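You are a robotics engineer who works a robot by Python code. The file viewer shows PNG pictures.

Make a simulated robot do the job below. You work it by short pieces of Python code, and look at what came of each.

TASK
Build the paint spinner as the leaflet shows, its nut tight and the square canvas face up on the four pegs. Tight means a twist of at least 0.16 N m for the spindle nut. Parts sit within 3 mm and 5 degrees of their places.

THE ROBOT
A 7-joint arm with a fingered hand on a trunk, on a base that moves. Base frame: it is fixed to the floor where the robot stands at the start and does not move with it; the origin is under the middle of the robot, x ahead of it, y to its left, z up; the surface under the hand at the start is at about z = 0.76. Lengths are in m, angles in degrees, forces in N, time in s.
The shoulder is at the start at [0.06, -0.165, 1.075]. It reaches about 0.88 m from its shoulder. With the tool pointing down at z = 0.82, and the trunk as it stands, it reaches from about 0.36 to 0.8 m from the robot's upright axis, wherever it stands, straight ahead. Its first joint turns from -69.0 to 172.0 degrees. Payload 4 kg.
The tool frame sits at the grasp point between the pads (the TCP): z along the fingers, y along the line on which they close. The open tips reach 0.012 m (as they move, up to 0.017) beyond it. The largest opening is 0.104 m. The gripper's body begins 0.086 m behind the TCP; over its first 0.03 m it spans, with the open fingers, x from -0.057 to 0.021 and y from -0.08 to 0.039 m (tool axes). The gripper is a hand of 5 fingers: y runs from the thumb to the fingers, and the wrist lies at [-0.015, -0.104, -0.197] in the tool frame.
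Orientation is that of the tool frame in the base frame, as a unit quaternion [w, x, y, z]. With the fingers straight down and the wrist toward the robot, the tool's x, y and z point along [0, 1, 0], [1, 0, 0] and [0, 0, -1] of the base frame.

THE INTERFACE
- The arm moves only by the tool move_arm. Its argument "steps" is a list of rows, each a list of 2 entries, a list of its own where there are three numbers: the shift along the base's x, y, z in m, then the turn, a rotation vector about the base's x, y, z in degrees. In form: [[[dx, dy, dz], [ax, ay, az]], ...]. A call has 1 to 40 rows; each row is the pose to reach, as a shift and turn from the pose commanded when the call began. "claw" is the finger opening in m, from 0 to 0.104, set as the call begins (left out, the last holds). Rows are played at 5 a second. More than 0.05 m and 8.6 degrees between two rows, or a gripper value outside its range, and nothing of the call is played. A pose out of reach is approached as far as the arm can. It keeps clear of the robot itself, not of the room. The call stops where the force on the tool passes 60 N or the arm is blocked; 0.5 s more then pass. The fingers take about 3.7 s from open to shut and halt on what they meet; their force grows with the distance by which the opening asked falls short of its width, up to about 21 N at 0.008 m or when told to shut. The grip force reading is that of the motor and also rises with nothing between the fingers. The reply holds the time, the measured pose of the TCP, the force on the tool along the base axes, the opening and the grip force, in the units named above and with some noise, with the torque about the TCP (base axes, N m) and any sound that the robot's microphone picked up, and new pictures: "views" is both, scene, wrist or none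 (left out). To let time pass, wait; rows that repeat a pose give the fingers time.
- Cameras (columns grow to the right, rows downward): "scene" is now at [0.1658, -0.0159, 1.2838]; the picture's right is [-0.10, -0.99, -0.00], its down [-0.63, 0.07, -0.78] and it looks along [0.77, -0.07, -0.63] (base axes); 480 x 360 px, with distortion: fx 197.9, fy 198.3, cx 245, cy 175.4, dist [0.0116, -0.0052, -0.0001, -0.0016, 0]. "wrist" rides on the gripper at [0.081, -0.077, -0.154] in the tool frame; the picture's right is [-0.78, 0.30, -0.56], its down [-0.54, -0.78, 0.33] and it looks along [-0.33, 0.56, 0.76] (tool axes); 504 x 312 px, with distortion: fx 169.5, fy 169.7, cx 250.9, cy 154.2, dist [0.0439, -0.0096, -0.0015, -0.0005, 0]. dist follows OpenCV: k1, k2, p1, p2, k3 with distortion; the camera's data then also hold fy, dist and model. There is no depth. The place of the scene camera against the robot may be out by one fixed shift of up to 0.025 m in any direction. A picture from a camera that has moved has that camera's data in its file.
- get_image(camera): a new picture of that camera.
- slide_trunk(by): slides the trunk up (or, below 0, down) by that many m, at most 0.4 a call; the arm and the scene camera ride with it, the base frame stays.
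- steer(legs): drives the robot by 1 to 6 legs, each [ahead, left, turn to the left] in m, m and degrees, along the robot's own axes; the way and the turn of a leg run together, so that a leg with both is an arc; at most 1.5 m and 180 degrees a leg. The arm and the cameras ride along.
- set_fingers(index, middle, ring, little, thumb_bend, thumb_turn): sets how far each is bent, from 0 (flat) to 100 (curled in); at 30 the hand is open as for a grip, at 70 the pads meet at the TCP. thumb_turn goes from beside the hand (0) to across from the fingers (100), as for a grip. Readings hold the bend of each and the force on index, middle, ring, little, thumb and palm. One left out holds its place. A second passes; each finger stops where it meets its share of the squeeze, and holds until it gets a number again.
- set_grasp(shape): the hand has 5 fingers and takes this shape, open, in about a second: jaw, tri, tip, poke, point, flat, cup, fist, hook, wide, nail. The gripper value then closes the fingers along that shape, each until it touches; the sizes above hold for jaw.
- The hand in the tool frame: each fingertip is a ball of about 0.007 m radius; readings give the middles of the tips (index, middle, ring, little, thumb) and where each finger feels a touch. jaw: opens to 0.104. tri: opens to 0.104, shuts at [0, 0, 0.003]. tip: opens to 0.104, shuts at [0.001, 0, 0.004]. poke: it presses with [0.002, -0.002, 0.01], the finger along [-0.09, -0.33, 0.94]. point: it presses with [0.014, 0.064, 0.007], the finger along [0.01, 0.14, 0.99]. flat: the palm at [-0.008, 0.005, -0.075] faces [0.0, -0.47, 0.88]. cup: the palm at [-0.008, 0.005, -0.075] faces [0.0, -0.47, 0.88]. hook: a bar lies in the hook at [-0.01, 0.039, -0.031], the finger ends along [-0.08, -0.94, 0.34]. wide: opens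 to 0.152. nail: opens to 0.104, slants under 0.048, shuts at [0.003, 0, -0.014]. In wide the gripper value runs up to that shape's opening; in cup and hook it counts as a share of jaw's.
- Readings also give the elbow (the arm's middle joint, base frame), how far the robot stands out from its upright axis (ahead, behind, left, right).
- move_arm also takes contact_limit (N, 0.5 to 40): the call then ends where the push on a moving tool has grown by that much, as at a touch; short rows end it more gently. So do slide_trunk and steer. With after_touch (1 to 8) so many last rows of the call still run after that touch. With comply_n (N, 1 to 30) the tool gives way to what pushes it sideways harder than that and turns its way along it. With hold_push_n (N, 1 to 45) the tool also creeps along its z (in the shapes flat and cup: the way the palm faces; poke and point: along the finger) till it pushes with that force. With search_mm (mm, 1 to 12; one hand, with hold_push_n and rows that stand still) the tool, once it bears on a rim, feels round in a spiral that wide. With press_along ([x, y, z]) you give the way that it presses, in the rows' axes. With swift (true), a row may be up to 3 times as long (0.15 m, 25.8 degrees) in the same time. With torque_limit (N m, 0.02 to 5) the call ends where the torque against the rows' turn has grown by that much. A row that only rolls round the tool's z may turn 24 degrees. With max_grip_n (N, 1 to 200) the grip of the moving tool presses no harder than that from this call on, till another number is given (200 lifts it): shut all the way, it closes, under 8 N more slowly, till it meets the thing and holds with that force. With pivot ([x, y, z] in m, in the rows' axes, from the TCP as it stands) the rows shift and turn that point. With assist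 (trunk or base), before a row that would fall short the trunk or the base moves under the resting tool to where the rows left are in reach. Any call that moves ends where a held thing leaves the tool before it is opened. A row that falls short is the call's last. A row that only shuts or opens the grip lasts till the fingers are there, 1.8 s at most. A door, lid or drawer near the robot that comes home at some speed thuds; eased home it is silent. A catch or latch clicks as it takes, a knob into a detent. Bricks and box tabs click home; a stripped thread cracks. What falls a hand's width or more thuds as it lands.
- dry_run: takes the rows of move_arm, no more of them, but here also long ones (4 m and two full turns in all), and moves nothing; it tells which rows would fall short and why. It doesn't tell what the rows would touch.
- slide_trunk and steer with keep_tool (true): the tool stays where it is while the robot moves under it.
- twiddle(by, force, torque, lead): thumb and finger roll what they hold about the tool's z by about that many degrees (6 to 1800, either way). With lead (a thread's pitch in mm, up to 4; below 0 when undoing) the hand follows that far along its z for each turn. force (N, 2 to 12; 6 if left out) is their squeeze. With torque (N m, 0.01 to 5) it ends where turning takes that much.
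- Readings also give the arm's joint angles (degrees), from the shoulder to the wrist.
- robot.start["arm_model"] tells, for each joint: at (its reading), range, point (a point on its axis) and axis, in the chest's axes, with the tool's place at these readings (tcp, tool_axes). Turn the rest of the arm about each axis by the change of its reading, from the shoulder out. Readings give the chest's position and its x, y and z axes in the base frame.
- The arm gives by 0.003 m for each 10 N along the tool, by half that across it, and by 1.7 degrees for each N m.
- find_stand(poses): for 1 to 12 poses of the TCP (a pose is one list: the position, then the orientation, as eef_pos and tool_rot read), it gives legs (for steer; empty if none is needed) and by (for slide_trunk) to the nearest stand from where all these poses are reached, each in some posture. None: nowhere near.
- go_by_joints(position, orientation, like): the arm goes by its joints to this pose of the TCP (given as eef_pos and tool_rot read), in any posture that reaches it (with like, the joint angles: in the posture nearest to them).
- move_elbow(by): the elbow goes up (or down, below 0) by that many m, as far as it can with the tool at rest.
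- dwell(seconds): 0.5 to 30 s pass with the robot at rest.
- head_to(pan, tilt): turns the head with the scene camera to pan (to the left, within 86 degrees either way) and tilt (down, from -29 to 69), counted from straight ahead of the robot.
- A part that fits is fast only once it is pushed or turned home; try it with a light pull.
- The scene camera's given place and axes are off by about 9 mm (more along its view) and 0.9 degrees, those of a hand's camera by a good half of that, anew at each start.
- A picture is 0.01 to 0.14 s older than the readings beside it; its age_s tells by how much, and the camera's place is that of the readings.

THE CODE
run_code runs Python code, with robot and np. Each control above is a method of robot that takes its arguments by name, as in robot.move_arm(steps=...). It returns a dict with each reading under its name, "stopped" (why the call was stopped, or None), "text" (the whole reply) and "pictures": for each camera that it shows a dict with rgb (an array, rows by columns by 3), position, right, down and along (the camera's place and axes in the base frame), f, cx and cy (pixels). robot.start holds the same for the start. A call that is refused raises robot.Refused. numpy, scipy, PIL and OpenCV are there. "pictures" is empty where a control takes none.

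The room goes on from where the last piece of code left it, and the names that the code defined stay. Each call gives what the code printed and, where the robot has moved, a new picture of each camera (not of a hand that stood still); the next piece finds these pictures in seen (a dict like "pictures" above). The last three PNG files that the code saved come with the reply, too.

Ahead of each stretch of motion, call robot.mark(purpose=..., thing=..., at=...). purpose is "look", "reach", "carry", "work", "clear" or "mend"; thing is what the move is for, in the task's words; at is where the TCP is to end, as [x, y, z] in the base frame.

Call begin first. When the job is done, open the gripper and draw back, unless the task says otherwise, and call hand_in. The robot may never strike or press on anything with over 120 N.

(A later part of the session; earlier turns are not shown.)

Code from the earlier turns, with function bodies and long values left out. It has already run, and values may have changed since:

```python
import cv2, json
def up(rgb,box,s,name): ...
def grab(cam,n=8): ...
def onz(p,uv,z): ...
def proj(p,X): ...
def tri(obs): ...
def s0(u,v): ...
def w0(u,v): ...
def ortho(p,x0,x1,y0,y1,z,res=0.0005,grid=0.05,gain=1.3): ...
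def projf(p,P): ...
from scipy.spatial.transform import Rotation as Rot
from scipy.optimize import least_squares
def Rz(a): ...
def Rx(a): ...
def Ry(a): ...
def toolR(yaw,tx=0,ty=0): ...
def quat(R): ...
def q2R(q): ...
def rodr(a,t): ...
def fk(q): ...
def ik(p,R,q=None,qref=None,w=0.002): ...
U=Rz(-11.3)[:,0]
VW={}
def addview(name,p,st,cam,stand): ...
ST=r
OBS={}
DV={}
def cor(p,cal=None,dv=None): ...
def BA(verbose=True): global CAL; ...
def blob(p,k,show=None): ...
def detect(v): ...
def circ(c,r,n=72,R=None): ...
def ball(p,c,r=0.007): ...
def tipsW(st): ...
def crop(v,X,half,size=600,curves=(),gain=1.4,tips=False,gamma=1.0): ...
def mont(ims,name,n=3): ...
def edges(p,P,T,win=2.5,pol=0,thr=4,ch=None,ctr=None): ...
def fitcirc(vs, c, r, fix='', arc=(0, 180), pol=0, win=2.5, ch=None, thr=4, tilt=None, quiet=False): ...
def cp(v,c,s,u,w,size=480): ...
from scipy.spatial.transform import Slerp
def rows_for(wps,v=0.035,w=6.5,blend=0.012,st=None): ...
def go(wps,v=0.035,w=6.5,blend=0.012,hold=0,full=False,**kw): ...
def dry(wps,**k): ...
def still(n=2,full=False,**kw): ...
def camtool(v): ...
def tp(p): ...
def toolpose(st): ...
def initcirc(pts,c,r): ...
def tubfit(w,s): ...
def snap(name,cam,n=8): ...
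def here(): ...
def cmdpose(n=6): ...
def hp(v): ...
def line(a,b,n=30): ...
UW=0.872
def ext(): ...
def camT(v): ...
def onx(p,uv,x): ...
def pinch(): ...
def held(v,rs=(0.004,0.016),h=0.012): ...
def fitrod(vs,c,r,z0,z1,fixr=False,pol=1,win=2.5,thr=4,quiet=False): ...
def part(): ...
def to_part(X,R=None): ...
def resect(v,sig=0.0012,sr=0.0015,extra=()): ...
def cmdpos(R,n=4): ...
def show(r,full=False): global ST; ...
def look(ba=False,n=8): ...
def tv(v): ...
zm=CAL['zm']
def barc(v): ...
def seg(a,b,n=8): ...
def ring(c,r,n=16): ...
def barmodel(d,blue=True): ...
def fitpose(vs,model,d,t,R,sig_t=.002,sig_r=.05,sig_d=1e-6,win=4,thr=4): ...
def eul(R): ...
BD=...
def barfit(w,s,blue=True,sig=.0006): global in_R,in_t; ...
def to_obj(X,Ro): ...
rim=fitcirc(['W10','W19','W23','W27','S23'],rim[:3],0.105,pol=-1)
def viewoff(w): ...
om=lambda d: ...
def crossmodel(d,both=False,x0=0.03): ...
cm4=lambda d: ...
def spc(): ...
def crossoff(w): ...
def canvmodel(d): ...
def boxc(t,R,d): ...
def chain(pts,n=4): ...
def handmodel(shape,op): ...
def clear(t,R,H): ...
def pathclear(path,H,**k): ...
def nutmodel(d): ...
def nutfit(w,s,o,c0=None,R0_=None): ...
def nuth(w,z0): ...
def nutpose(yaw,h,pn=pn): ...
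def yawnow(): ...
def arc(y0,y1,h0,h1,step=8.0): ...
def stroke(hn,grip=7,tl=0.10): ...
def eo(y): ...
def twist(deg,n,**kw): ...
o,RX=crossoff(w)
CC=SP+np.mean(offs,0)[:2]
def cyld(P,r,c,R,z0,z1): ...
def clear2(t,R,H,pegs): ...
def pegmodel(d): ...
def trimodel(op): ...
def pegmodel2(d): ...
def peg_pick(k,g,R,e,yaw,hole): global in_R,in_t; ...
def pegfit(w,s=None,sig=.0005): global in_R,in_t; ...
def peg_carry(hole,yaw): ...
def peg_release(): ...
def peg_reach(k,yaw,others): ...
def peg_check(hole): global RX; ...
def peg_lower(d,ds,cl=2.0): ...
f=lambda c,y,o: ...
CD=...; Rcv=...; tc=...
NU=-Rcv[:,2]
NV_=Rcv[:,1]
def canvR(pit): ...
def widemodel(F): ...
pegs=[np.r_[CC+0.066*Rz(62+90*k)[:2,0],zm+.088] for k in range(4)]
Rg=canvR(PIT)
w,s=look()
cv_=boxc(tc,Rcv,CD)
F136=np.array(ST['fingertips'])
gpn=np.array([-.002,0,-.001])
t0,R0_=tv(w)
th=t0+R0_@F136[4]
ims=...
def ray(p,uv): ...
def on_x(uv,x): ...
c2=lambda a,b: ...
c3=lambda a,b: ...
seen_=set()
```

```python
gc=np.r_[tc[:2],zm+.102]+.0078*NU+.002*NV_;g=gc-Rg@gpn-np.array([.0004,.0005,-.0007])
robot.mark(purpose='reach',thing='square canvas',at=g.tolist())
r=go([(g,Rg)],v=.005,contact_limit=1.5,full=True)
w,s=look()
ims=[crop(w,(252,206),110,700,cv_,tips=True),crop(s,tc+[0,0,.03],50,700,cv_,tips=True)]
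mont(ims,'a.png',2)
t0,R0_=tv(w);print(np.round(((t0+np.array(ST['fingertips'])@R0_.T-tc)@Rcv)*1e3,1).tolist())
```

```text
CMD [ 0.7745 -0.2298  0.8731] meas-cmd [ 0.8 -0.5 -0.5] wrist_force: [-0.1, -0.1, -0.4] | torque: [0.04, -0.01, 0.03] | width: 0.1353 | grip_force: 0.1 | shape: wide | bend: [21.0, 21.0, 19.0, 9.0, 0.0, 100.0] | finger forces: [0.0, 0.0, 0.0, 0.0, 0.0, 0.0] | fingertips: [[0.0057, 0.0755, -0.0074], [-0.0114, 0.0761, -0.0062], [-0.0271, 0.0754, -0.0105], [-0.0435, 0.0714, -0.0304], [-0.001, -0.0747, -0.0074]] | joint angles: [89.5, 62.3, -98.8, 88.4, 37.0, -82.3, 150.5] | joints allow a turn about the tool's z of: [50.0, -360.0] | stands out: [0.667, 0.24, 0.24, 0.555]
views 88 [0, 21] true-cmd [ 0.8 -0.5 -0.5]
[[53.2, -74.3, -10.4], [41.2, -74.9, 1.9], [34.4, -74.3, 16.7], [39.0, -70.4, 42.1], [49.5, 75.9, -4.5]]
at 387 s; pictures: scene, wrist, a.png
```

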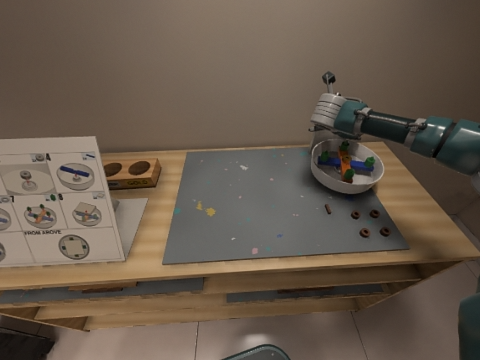

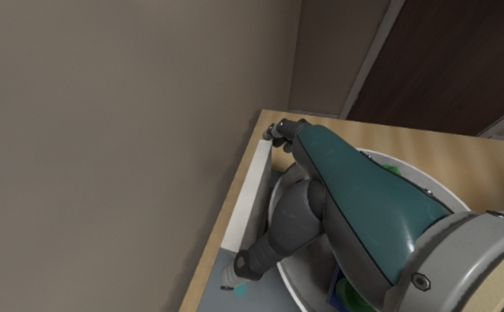

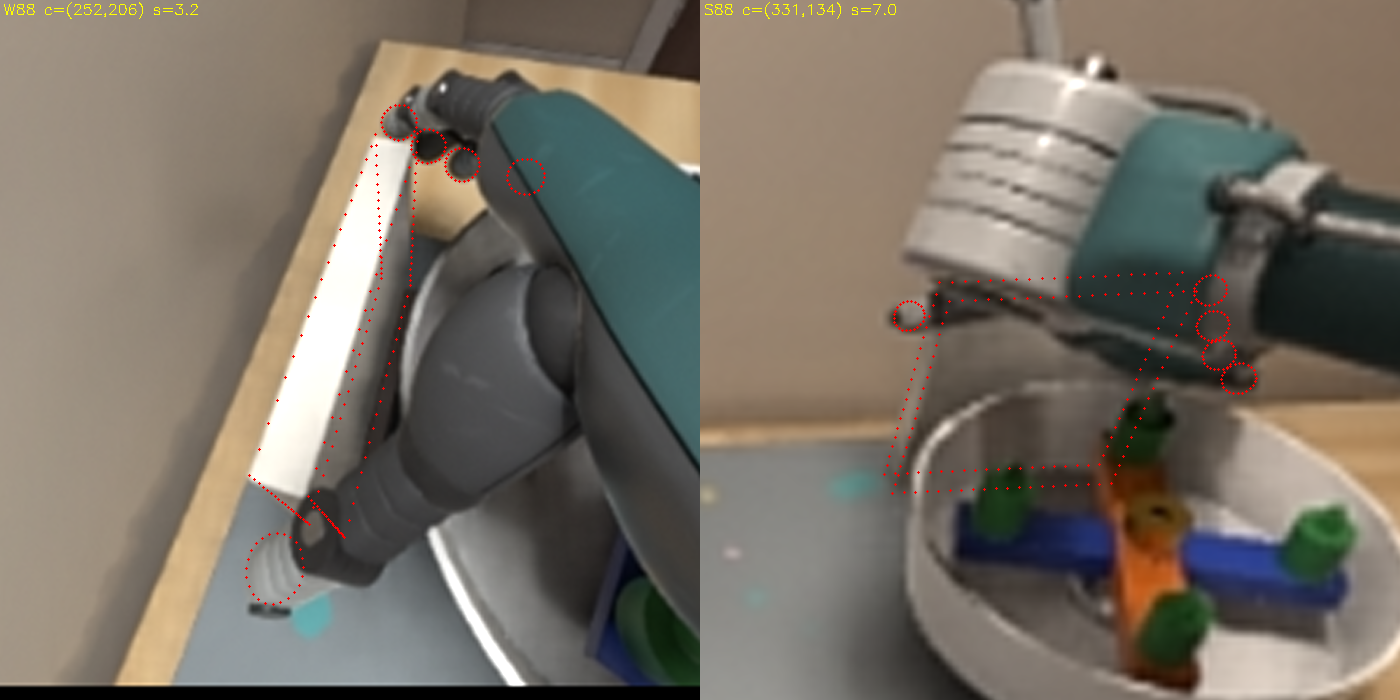

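```python
r=still(2,full=True,claw=.106,max_grip_n=10)
w,s=look()
ims=[crop(w,(252,206),110,700,cv_,tips=True),crop(s,tc+[0,0,.03],50,700,cv_,tips=True)]
t0,R0_=tv(w);print(np.round(((t0+np.array(ST['fingertips'])@R0_.T-tc)@Rcv)*1e3,1).tolist())
ims+=[crop(w,t0+R0_@np.array(ST['fingertips'][4]),50,700,[],gain=1.5),crop(w,t0+R0_@np.array(ST['fingertips'][1]),30,700,[],gain=1.5)]
mont(ims,'a.png',2)
print([k for k in ST.keys()])
```

```text
CMD [ 0.7746 -0.2296  0.8725] meas-cmd [-1.4  0.7  0.9] wrist_force: [-0.3, 0.3, 2.7] | mean force: [-0.3, -0.61, 1.17] | torque: [-0.15, 0.04, 0.11] | width: 0.118 | grip_force: 9.5 | shape: wide | bend: [26.0, 27.0, 30.0, 31.0, 11.0, 97.0] | finger forces: [9.0, 2.3, 0.1, 0.0, 12.2, 0.0] | fingertips: [[0.0072, 0.0675, -0.0016], [-0.011, 0.0652, -0.0005], [-0.0264, 0.0609, -0.0002], [-0.0429, 0.0558, -0.0172], [0.0003, -0.0659, -0.0026]] | touch: [[0.0053, 0.0601, -0.0148], [-0.0103, 0.0601, 0.0009], -, -, [0.0011, -0.0595, -0.0077]] | joint angles: [89.5, 62.2, -98.9, 88.4, 36.8, -82.5, 150.3] | joints allow a turn about the tool's z of: [50.0, -360.0] | stands out: [0.668, 0.24, 0.24, 0.547]
views 89 [0, 21] true-cmd [-1.4  0.7  0.9]
[[51.0, -65.4, -12.8], [38.5, -63.2, 0.5], [28.3, -59.0, 12.1], [30.7, -53.9, 35.7], [46.9, 68.0, -6.5]]
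['stopped', 'text', 'time_s', 'eef_pos', 'tool_rot', 'wrist_force', 'mean force', 'torque', 'width', 'grip_force', 'shape', 'bend', 'finger forces', 'fingertips', 'touch', 'joint angles', 'elbow', "joints allow a turn about the tool's z of", 'trunk travel left (down, up)', 'robot x, y, heading', 'stands out', 'chest position', 'chest axes', 'head pan, tilt', 'pictures', 'tp', 'meas']
at 388 s; pictures: scene, wrist, a.png
```

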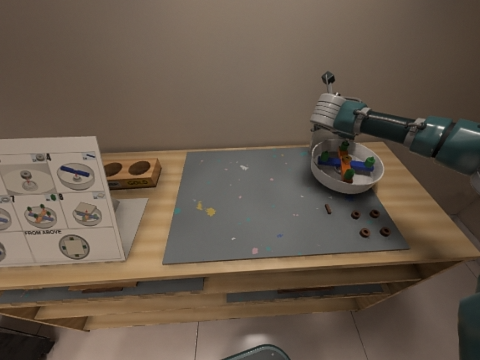

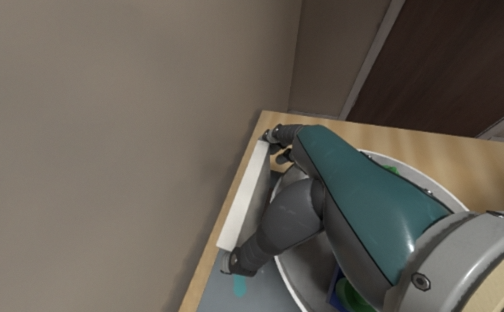

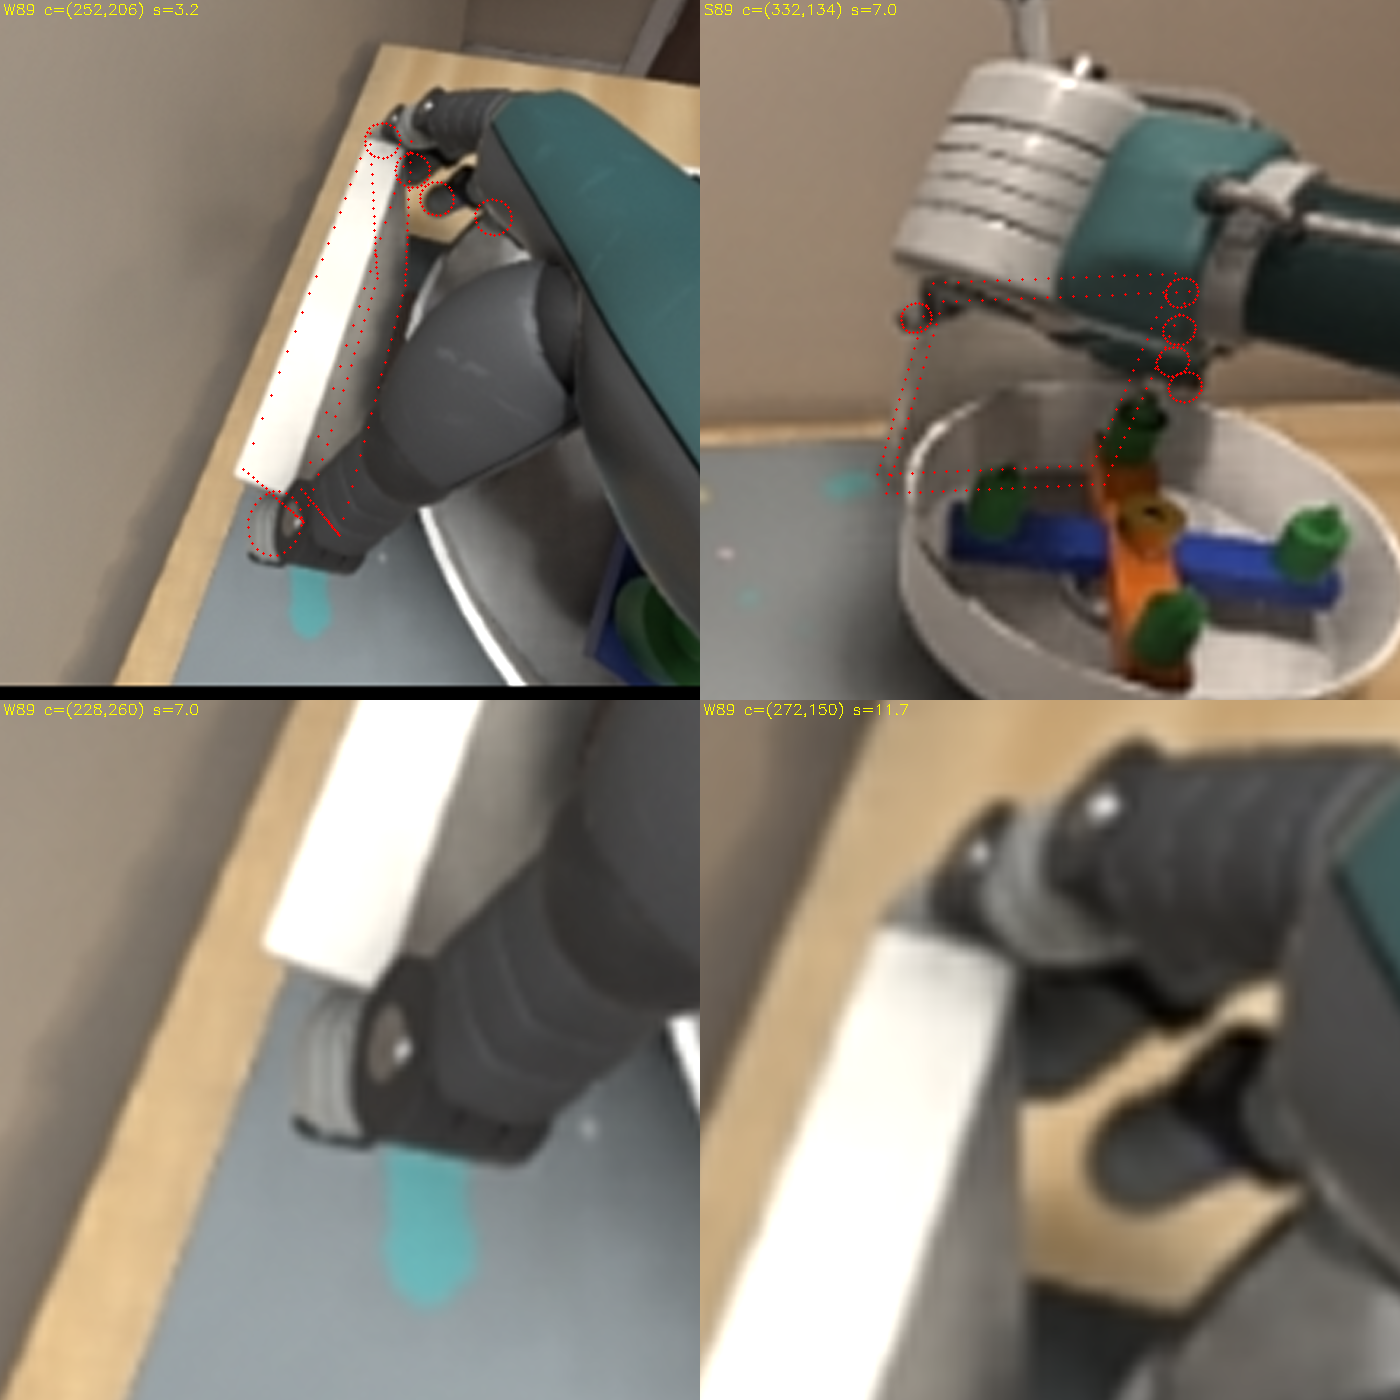

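```python
robot.mark(purpose='carry',thing='square canvas',at=[float(CC[0]+.02),float(CC[1]+.04),float(zm+.096)])
p0,Rc0=ST['tp']
r=go([(p0+[0,0,.05],None)],v=.006,hold=3,full=True)
w,s=look()
t0,R0_=tv(w)
t_,R_,d_,P_=fitpose([w],canvmodel,CD,tc+[0,0,.049]+.002*NU,Rcv,sig_t=.003,sig_r=.03);print(t_-tc,eul(R_@Rcv.T))
cv2_=boxc(t_,R_,CD)
ims=[crop(w,(252,206),110,700,cv2_,tips=True),crop(s,tc+[0,0,.03],50,700,cv2_,tips=True),crop(w,(272,206),60,700,[]),crop(s,tc+[0,0,.03],35,700,[])]
mont(ims,'a.png',2)
```

```text
CMD [ 0.7745 -0.2297  0.9224] meas-cmd [-0.3 -0.2  0.9] wrist_force: [-0.2, -0.2, -0.6] | mean force: [0.24, -0.03, -0.66] | torque: [-0.03, -0.01, 0.03] | width: 0.1175 | grip_force: 10.0 | shape: wide | bend: [26.0, 27.0, 30.0, 31.0, 12.0, 97.0] | finger forces: [8.3, 3.1, 0.1, 0.1, 11.3, 0.1] | fingertips: [[0.0062, 0.0668, -0.002], [-0.0094, 0.0651, -0.0001], [-0.0264, 0.0609, -0.0002], [-0.0429, 0.0569, -0.0184], [0.0003, -0.0659, -0.0026]] | touch: [[0.0067, 0.0606, -0.0131], [-0.0099, 0.0601, 0.0009], -, -, [-0.0002, -0.06, -0.0087]] | joint angles: [93.3, 62.9, -95.5, 89.3, 38.9, -86.6, 145.2] | joints allow a turn about the tool's z of: [60.0, -120.0] | stands out: [0.668, 0.24, 0.24, 0.546]
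views 90 [0, 21] true-cmd [-0.3 -0.2  0.9]
fit n 39 med 0.1
[0.0031 0.0007 0.0474] [-1.15  0.17  0.26]
at 391 s; pictures: scene, wrist, a.png
```

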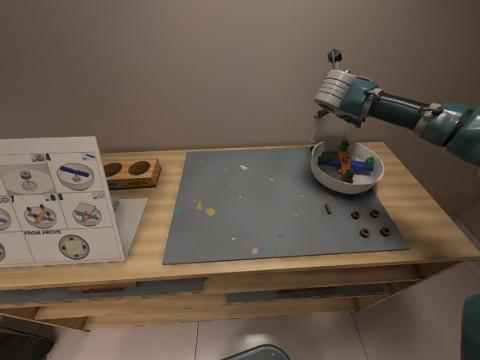

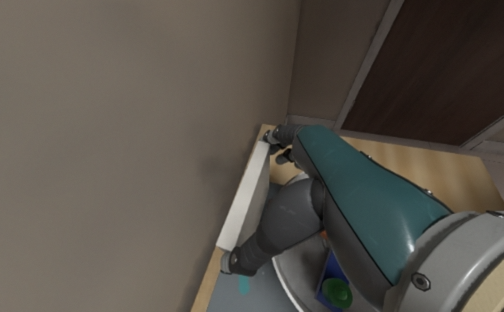

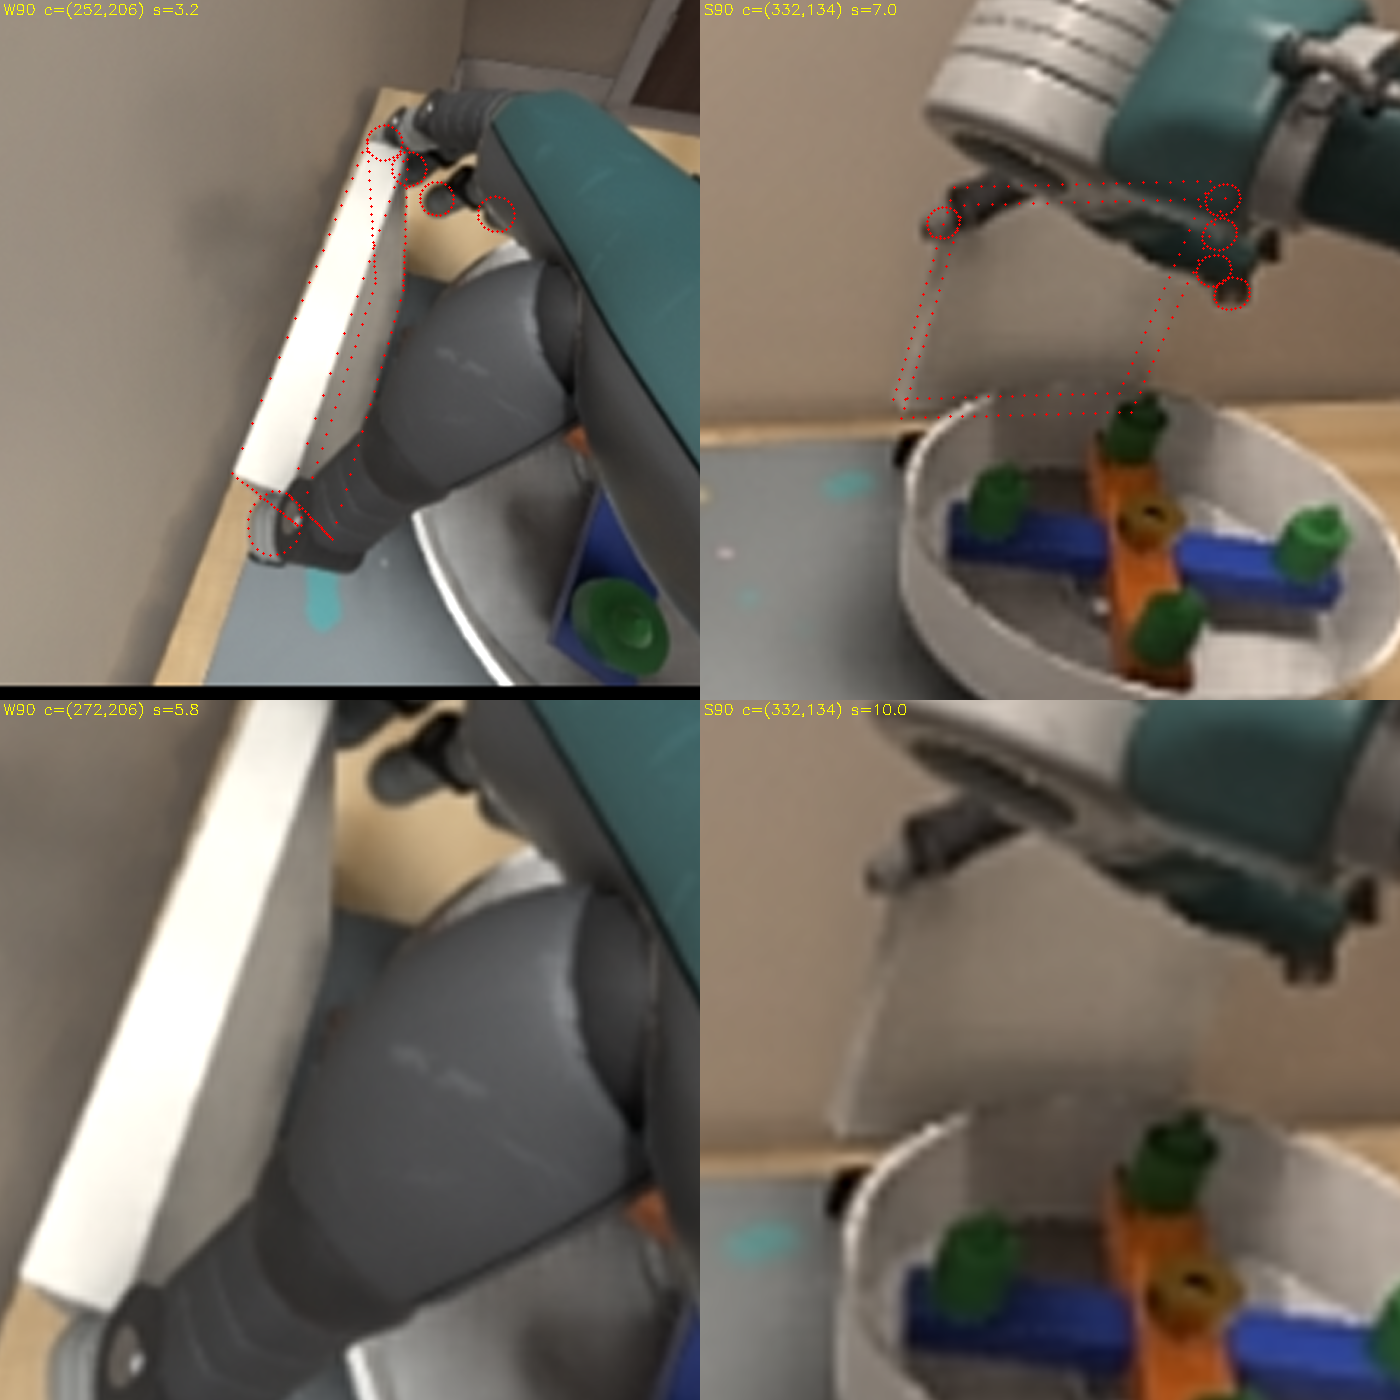

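```python
in_t=R0_.T@(t_-t0);in_R=R0_.T@R_
print(in_t,np.round(((t0+np.array(ST['fingertips'])@R0_.T-t_)@R_)*1e3,1).tolist())
Rf=Rz(62.1);pf,Rtf=to_obj(np.r_[CC,zm+.104],Rf);print(pf,Rtf)
p0,Rc0=ST['tp'];sl=Slerp([0,1],Rot.from_matrix([Rc0,Rtf]));print(np.degrees((Rot.from_matrix(Rtf@Rc0.T)).magnitude()))
pa=np.r_[p0[:2],zm+.215];pb=np.r_[pf[:2],zm+.19]
def path(u): return (pa+(pb-pa)*u+[0,0,.025*np.sin(np.pi*u)],sl(u).as_matrix())
cor8=np.array([[x,y,z] for x in(-.06,.06) for y in(-.06,.06) for z in(0,-.016)])
Hm=np.vstack([widemodel(ST['fingertips']),[[.081,-.077,-.154,.03]]])
for u in np.linspace(0,1,11):
    p,R=path(u);C=p+(in_t+cor8@in_R.T)@R.T
    print(round(u,1),'low',round(C[:,2].min()-zm,3),'wall canv',round((UW-C@U).min(),3),'wall hand',round(clear(p,R,Hm)[2],3),'normal z',round((R@in_R)[2,2],2))
wp=[(pa,Rc0)]+[path(u) for u in np.linspace(.1,1,10)]
dry(wp+[(pf,Rtf)])
```

```text
[-0.0353 -0.0001  0.0323] [[53.2, -66.4, -11.1], [41.7, -65.0, -0.4], [30.8, -61.1, 12.8], [34.1, -57.7, 37.2], [49.4, 66.1, -3.3]]
[ 0.6718 -0.17    0.8672] [[ 0.2848  0.8853 -0.3677]
 [ 0.5787 -0.4645 -0.6703]
 [-0.7642 -0.0219 -0.6446]]
112.01581762534539
0.0 low 0.107 wall canv 0.056 wall hand 0.058 normal z 0.0
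0.1 low 0.107 wall canv 0.063 wall hand 0.061 normal z 0.14
0.2 low 0.11 wall canv 0.066 wall hand 0.064 normal z 0.28
0.3 low 0.116 wall canv 0.069 wall hand 0.067 normal z 0.42
0.4 low 0.123 wall canv 0.073 wall hand 0.07 normal z 0.56
0.5 low 0.131 wall canv 0.077 wall hand 0.073 normal z 0.68
0.6 low 0.141 wall canv 0.083 wall hand 0.078 normal z 0.79
0.7 low 0.15 wall canv 0.09 wall hand 0.083 normal z 0.88
0.8 low 0.16 wall canv 0.098 wall hand 0.09 normal z 0.95
0.9 low 0.17 wall canv 0.107 wall hand 0.098 normal z 0.99
1.0 low 0.18 wall canv 0.119 wall hand 0.107 normal z 1.0
every row is in reach
fingertips at the last pose, as now bent (base frame): [[0.734, -0.197, 0.863], [0.727, -0.206, 0.874], [0.717, -0.214, 0.887], [0.717, -0.209, 0.911], [0.614, -0.138, 0.87]]
at 391 s; pictures: scene, wrist
```

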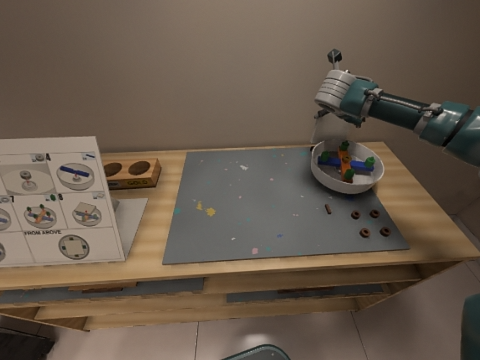

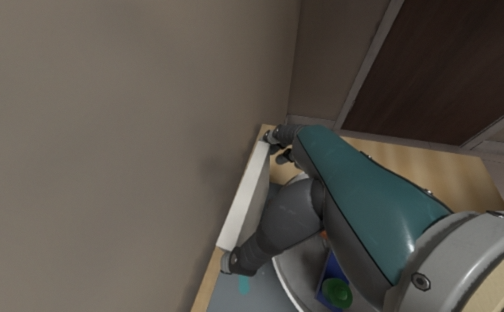

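```python
pa=np.r_[p0[:2],zm+.226];pb=np.r_[pf[:2],zm+.185]
r=go([(pa,Rc0)]+[path(u) for u in np.linspace(.1,.5,5)],v=.014,w=4.5,blend=.008,full=True,max_grip_n=12)
w,s=look();t0,R0_=tv(w)
cv2_=boxc(t0+R0_@in_t,R0_@in_R,CD)
ims=[crop(w,(252,206),110,700,cv2_,tips=True,gain=1.1),crop(s,t0+R0_@in_t,60,700,cv2_,tips=True)]
mont(ims,'a.png',2)
```

```text
CMD [ 0.7232 -0.1999  1.0005] meas-cmd [-0.3  0.2 -0.3] wrist_force: [-1.0, -0.1, -1.3] | torque: [0.0, -0.02, 0.0] | width: 0.1158 | grip_force: 12.1 | shape: wide | bend: [26.0, 27.0, 30.0, 31.0, 13.0, 97.0] | finger forces: [10.4, 3.3, 0.0, 0.0, 14.0, 0.0] | fingertips: [[0.0069, 0.0659, -0.0009], [-0.0102, 0.0648, 0.0007], [-0.0264, 0.0609, -0.0002], [-0.0429, 0.0569, -0.0184], [-0.0011, -0.066, -0.0013]] | touch: [[0.0073, 0.0604, -0.0127], [-0.0098, 0.0595, 0.0021], -, -, [-0.0003, -0.0597, -0.0072]] | joint angles: [109.0, 58.8, -100.7, 90.5, 47.0, -101.7, 86.3] | joints allow a turn about the tool's z of: [80.0, -160.0] | stands out: [0.637, 0.24, 0.24, 0.52]
views 91 [2, 22] true-cmd [-0.6 -0.8  0.5]
at 395 s; pictures: scene, wrist, a.png
```

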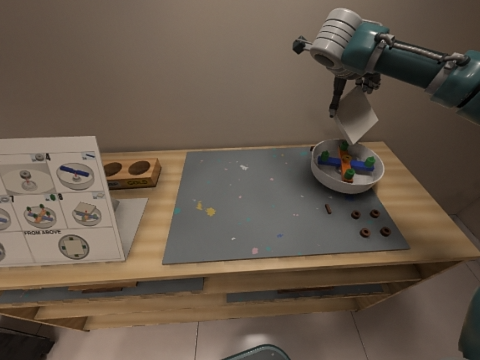

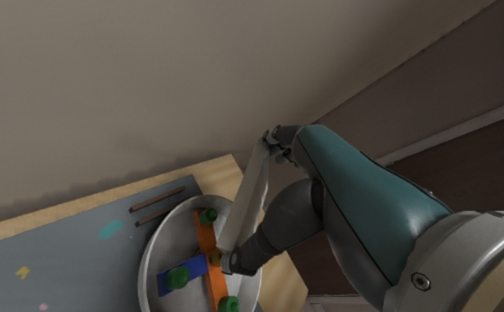

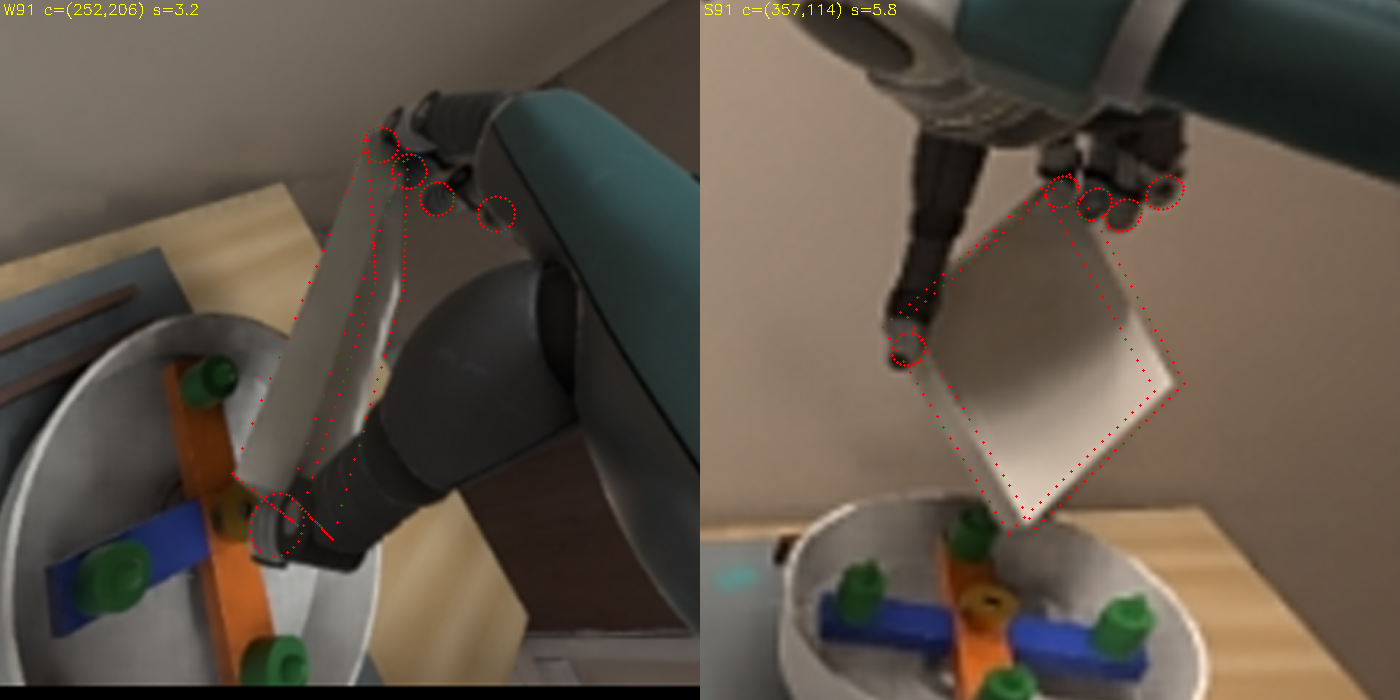

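```python
try: crossoff(w)
except Exception as ex: print(ex)
r=go([path(u) for u in np.linspace(.6,1,5)],v=.014,w=4.5,blend=.008,full=True)
w,s=look();t0,R0_=tv(w)
cv2_=boxc(t0+R0_@in_t,R0_@in_R,CD)
ims=[crop(w,(222,206),110,700,cv2_,tips=True,gain=1.1),crop(s,t0+R0_@in_t-[0,0,.03],50,700,cv2_,tips=True,gain=1.1),crop(w,(222,206),110,700,[],gain=1.1),crop(s,t0+R0_@in_t-[0,0,.03],50,700,[],gain=1.1)]
mont(ims,'a.png',2)
```

```text
fit n 79 med 0.24
cross off [-0.8  1.   0.1] [61.6  -0.21  0.12]
CMD [ 0.6795 -0.1743  0.9619] meas-cmd [-0.8 -0.1  0. ] wrist_force: [0.0, -0.6, -1.1] | torque: [-0.02, 0.01, -0.03] | width: 0.0993 | grip_force: 0.0 | shape: wide | bend: [30.0, 30.0, 29.0, 31.0, 34.0, 97.0] | finger forces: [0.0, 0.0, 0.0, 0.0, 0.0, 0.1] | fingertips: [[0.0059, 0.0591, 0.0012], [-0.0109, 0.0598, 0.0035], [-0.0268, 0.0611, -0.0005], [-0.0429, 0.0569, -0.0184], [0.0002, -0.0606, 0.0009]] | joint angles: [110.4, 54.5, -111.9, 97.1, 47.4, -105.6, 51.3] | joints allow a turn about the tool's z of: [50.0, -130.0] | stands out: [0.628, 0.24, 0.24, 0.511] | stopped in row 13: the held thing left the tool; the commanded pose is now the measured one
views 92 [1, 20] true-cmd [-3.7 -1.   0.1]
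at 401 s; pictures: scene, wrist, a.png
```

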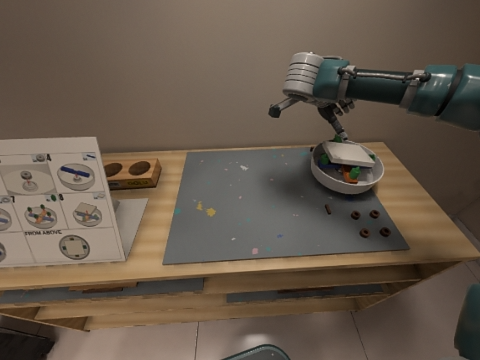

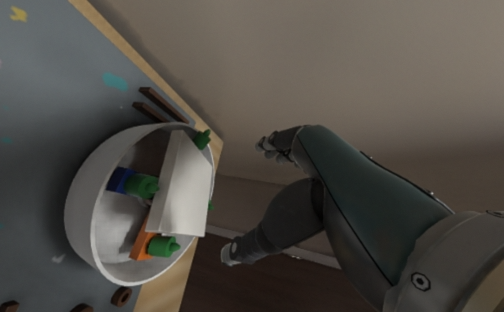

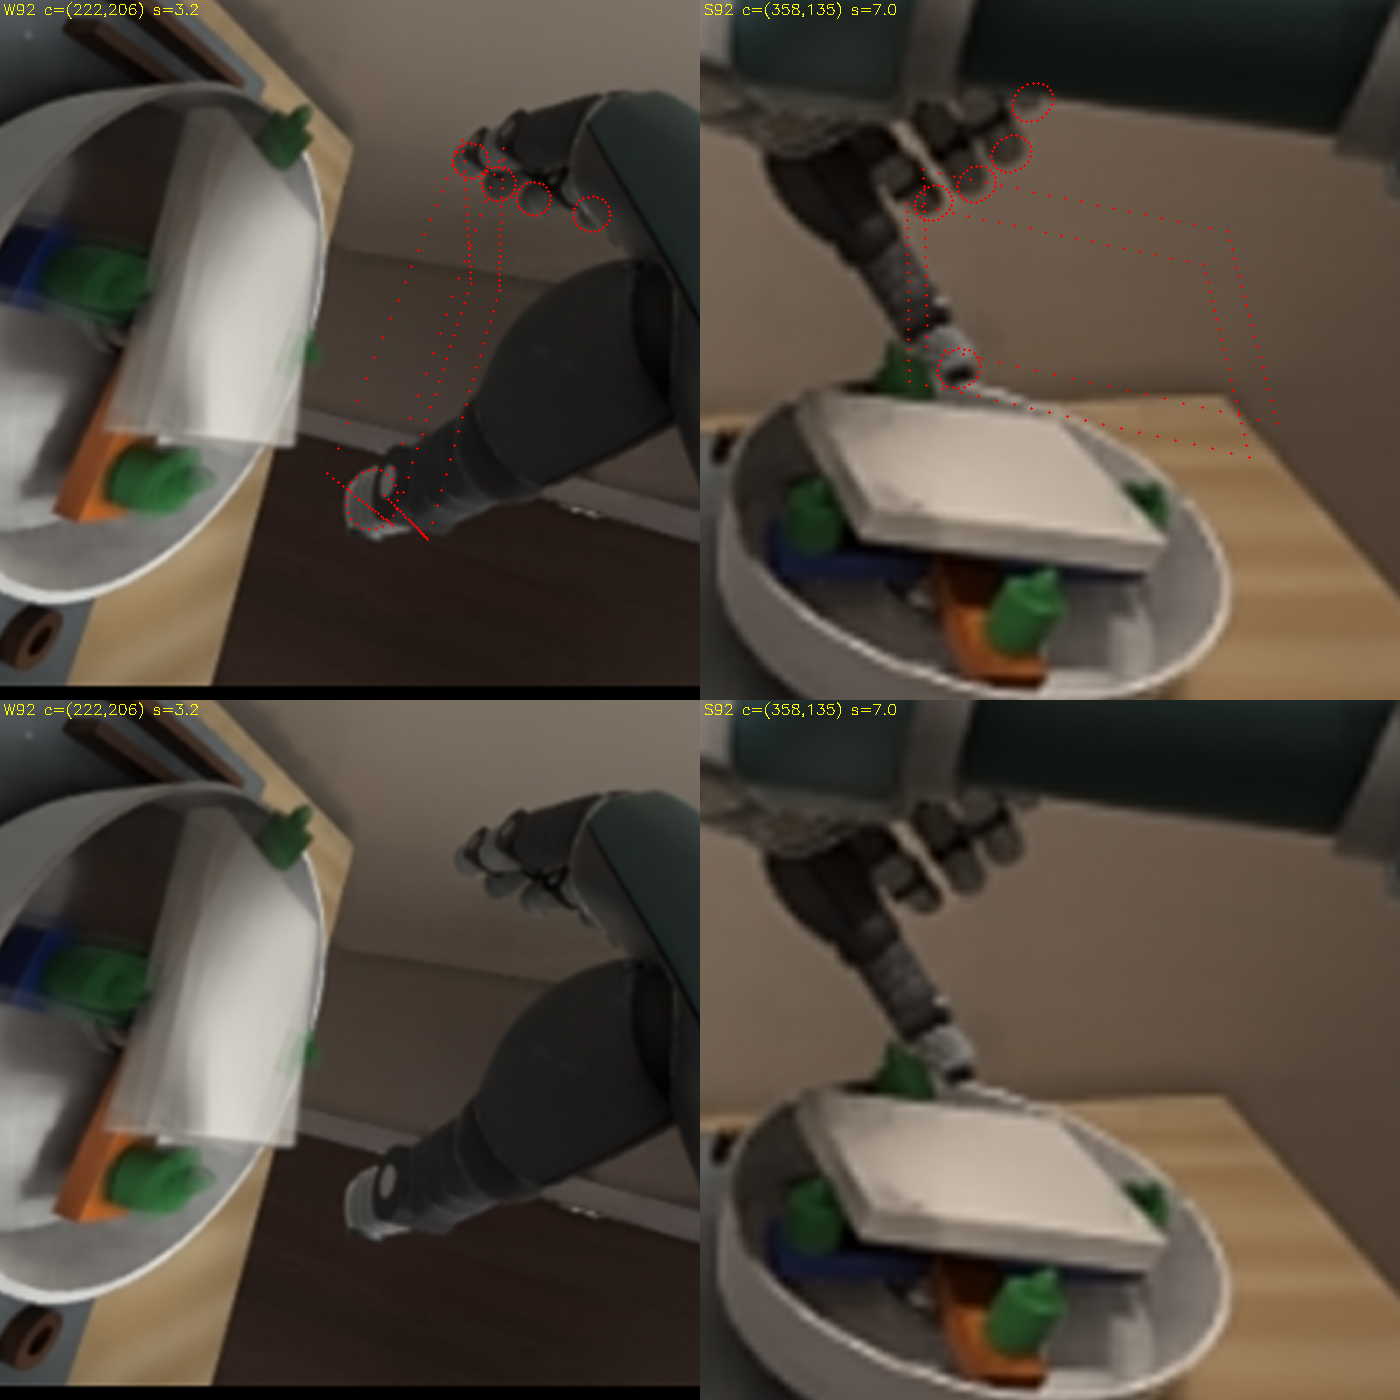

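```python
print(ST['text'])
import time;time.sleep(1)
w,s=look();t0,R0_=tv(w)
X=np.r_[CC,zm+.09]
ims=[crop(w,X,90,900,[],gain=1.3),crop(s,X,45,900,[],gain=1.3)]
mont(ims,'a.png',2)
print(pegs)
ims=[crop(w,pegs[3],30,700,[],gain=1.8),crop(s,pegs[3],20,700,[],gain=1.8)]
mont(ims,'b.png',2)
```

```text
time_s: 398.2
eef_pos: [0.6787, -0.175, 0.9619]
tool_rot: [0.203, 0.809, 0.447, -0.324]
wrist_force: [0.0, -0.6, -1.1]
torque: [-0.02, 0.01, -0.03]
width: 0.0993
grip_force: 0.0
shape: wide
bend: [30.0, 30.0, 29.0, 31.0, 34.0, 97.0]
finger forces: [0.0, 0.0, 0.0, 0.0, 0.0, 0.1]
fingertips: [[0.0059, 0.0591, 0.0012], [-0.0109, 0.0598, 0.0035], [-0.0268, 0.0611, -0.0005], [-0.0429, 0.0569, -0.0184], [0.0002, -0.0606, 0.0009]]
joint angles: [110.4, 54.5, -111.9, 97.1, 47.4, -105.6, 51.3]
elbow: [0.3938, -0.1895, 1.1409]
joints allow a turn about the tool's z of: [50.0, -130.0]
trunk travel left (down, up): [-0.569, 0.341]
robot x, y, heading: [0.1338, 0.2404, 0.1]
stands out: [0.628, 0.24, 0.24, 0.511]
chest position: [0.1339, 0.2372, 1.0743]
chest axes: [[1.0, -0.0012, -0.0025], [0.0012, 1.0, 0.0033], [0.0025, -0.0033, 1.0]]
head pan, tilt: [-15.0, 44.9]
stopped in row 13: the held thing left the tool; the commanded pose is now the measured one
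views 93 [1, 20] true-cmd [-3.7 -1.   0.1]
[array([ 0.6808, -0.1538,  0.8574]), array([ 0.5915, -0.1811,  0.8574]), array([ 0.6188, -0.2704,  0.8574]), array([ 0.7081, -0.2431,  0.8574])]
at 405 s; pictures: a.png, b.png
```

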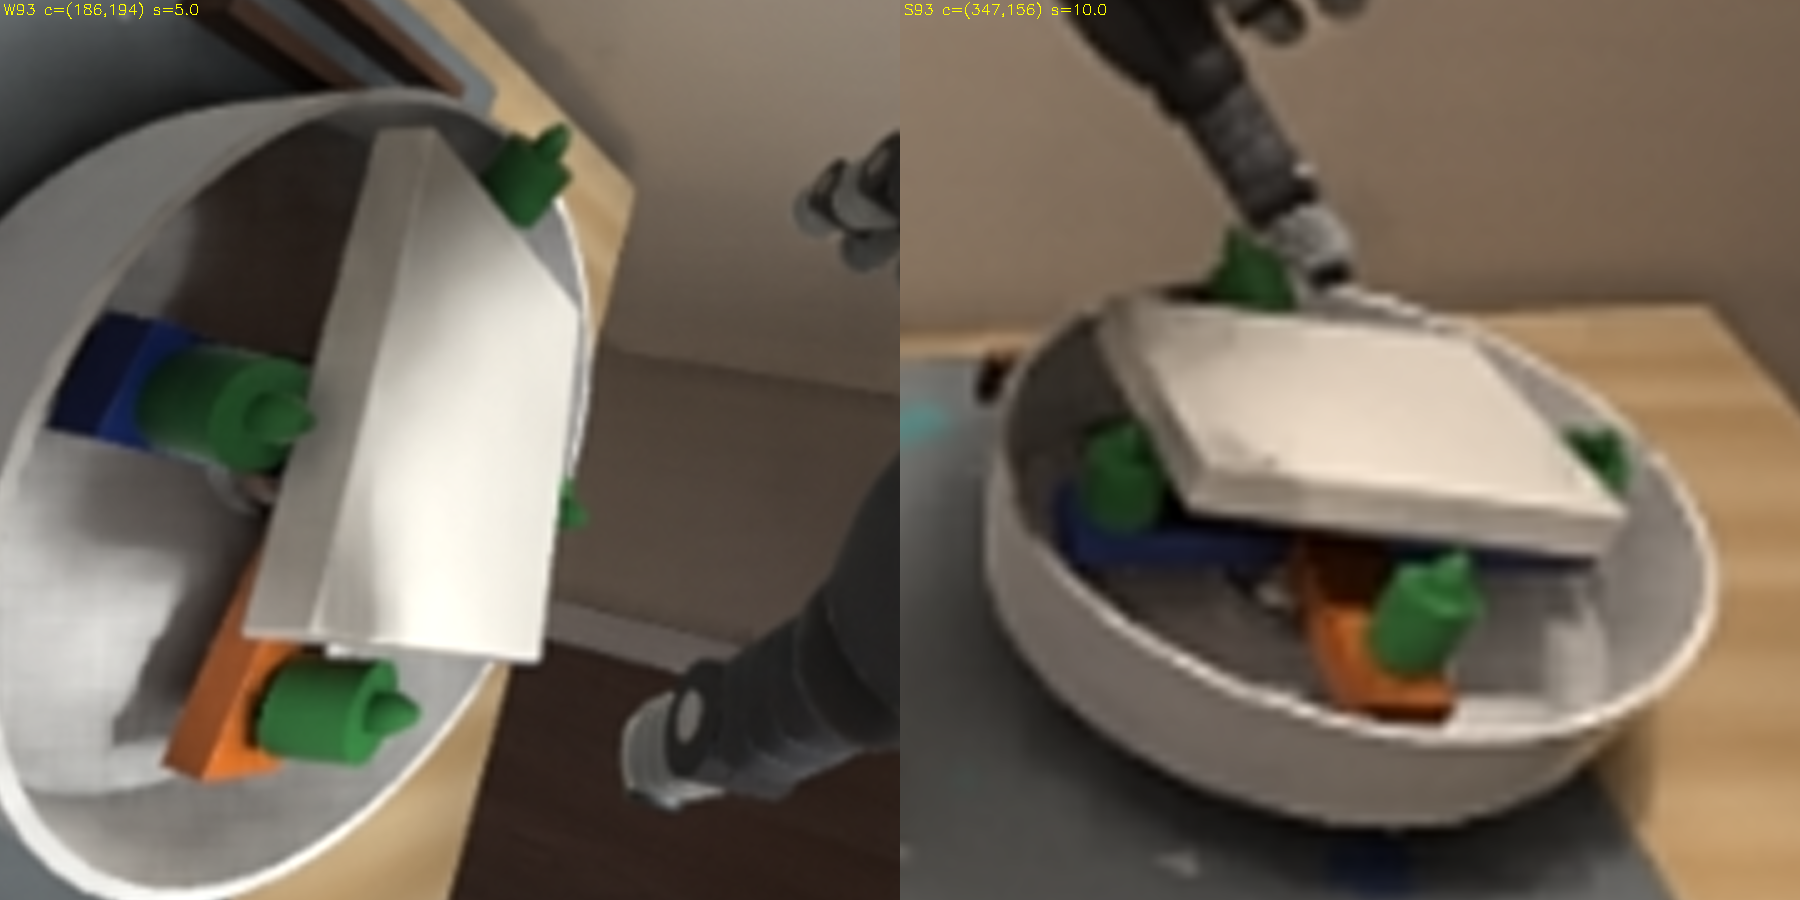

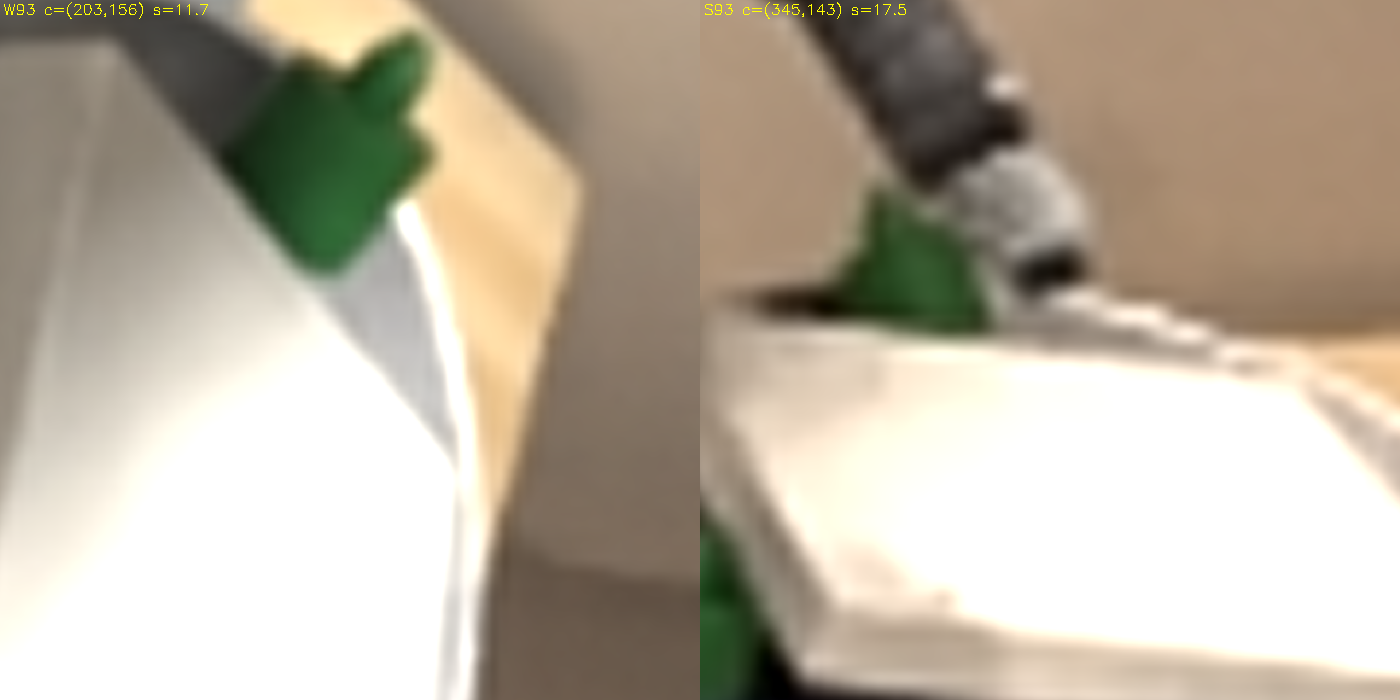

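```python
def ray(p,uv):
    K=np.array([[p['f'],0,p['cx']],[0,p.get('fy',p['f']),p['cy']],[0,0,1]])
    x=cv2.undistortPoints(np.array(uv,float).reshape(-1,1,2),K,np.array(p['dist'],float))[:,0]
    d=x[:,:1]*np.array(p['right'])+x[:,1:]*np.array(p['down'])+np.array(p['along']);return d/np.linalg.norm(d,axis=1,keepdims=True)
print(DV[w],[(k,OBS[(v,k)]) for v,k in OBS if v==w])
for key in [kk for kk in OBS if kk[0] in('W92','W93')]: del OBS[key]
DV[w]=np.zeros(6)
print(fitcirc([w],rim[:3],rim[3],fix='zr',pol=-1),fitcirc([s],rim[:3],rim[3],fix='zr',pol=-1))
cw=lambda a,b:np.array([186+(a-450)/5,194+(b-450)/5]);cs_=lambda a,b:np.array([347+(a-1350)/10,156+(b-450)/10])
pw,ps_=cor(w),cor(s)
def T2(a,b):
    r=least_squares(lambda X:np.r_[projf(pw,X)[0]-cw(*a),projf(ps_,X)[0]-cs_(*b)],np.r_[CC,zm+.09]);return r.x,np.round(r.fun,1)
for nm,a,b in [('corner ++',(322,628),(1205,468)),('corner +-',(432,128),(1120,297)),('corner --',(580,312),(1470,340)),('corner -+',(541,662),(1625,515)),('pin0',(314,421),(1138,420)),('pin1',(419,714),(1462,555)),('pin2',(586,517),(1610,432)),('pin3',(565,127),(1232,230))]:
    X,e=T2(a,b);print(nm,np.round(((X-np.r_[CC,zm])@Rz(62))*1e3,1),e)
P=cm4(BD)[0]@RX.T+np.r_[CC,zm+.066]
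cs2=[P,circ(rim[:3],rim[3],72)]+[circ(p,.012,24) for p in pegs]
X=np.r_[CC,zm+.09]
mont([crop(w,X,100,900,cs2,gain=1.3),crop(s,X,45,900,cs2,gain=1.3)],'a.png',2)
```

```text
[-0.0022 -0.0009 -0.0002 -0.0011  0.0034 -0.0026] [('teal6', array([116.0202,  82.0217]))]
[ 0.6487 -0.2122  0.8455  0.1052] n 55 med 0.12
[ 0.6488 -0.2123  0.8455  0.1052] n 55 med 0.23
[ 0.6487 -0.2122  0.8455  0.1052] [ 0.6488 -0.2123  0.8455  0.1052]
corner ++ [ 55.   50.1 117.8] [-0.2 -0.   0.5 -0.6]
corner +- [ 66.1 -67.3  85.9] [ 0.2 -0.  -0.3  0.5]
corner -- [-49.  -77.4  80.1] [ 0.1 -0.  -0.   0.1]
corner -+ [-60.1  39.1 110.4] [-0.1  0.   0.1 -0.2]
pin0 [ 68.2  15.3 102.7] [-0.  -0.   0.1 -0.1]
pin1 [-15.6  60.1 104.2] [ 0.1  0.  -0.2  0.2]
pin2 [-68.8  -8.  103.1] [-0.1  0.   0.1 -0.2]
pin3 [  29.1 -102.9   95. ] [ 0.1 -0.  -0.1  0.1]
at 405 s; pictures: a.png
```

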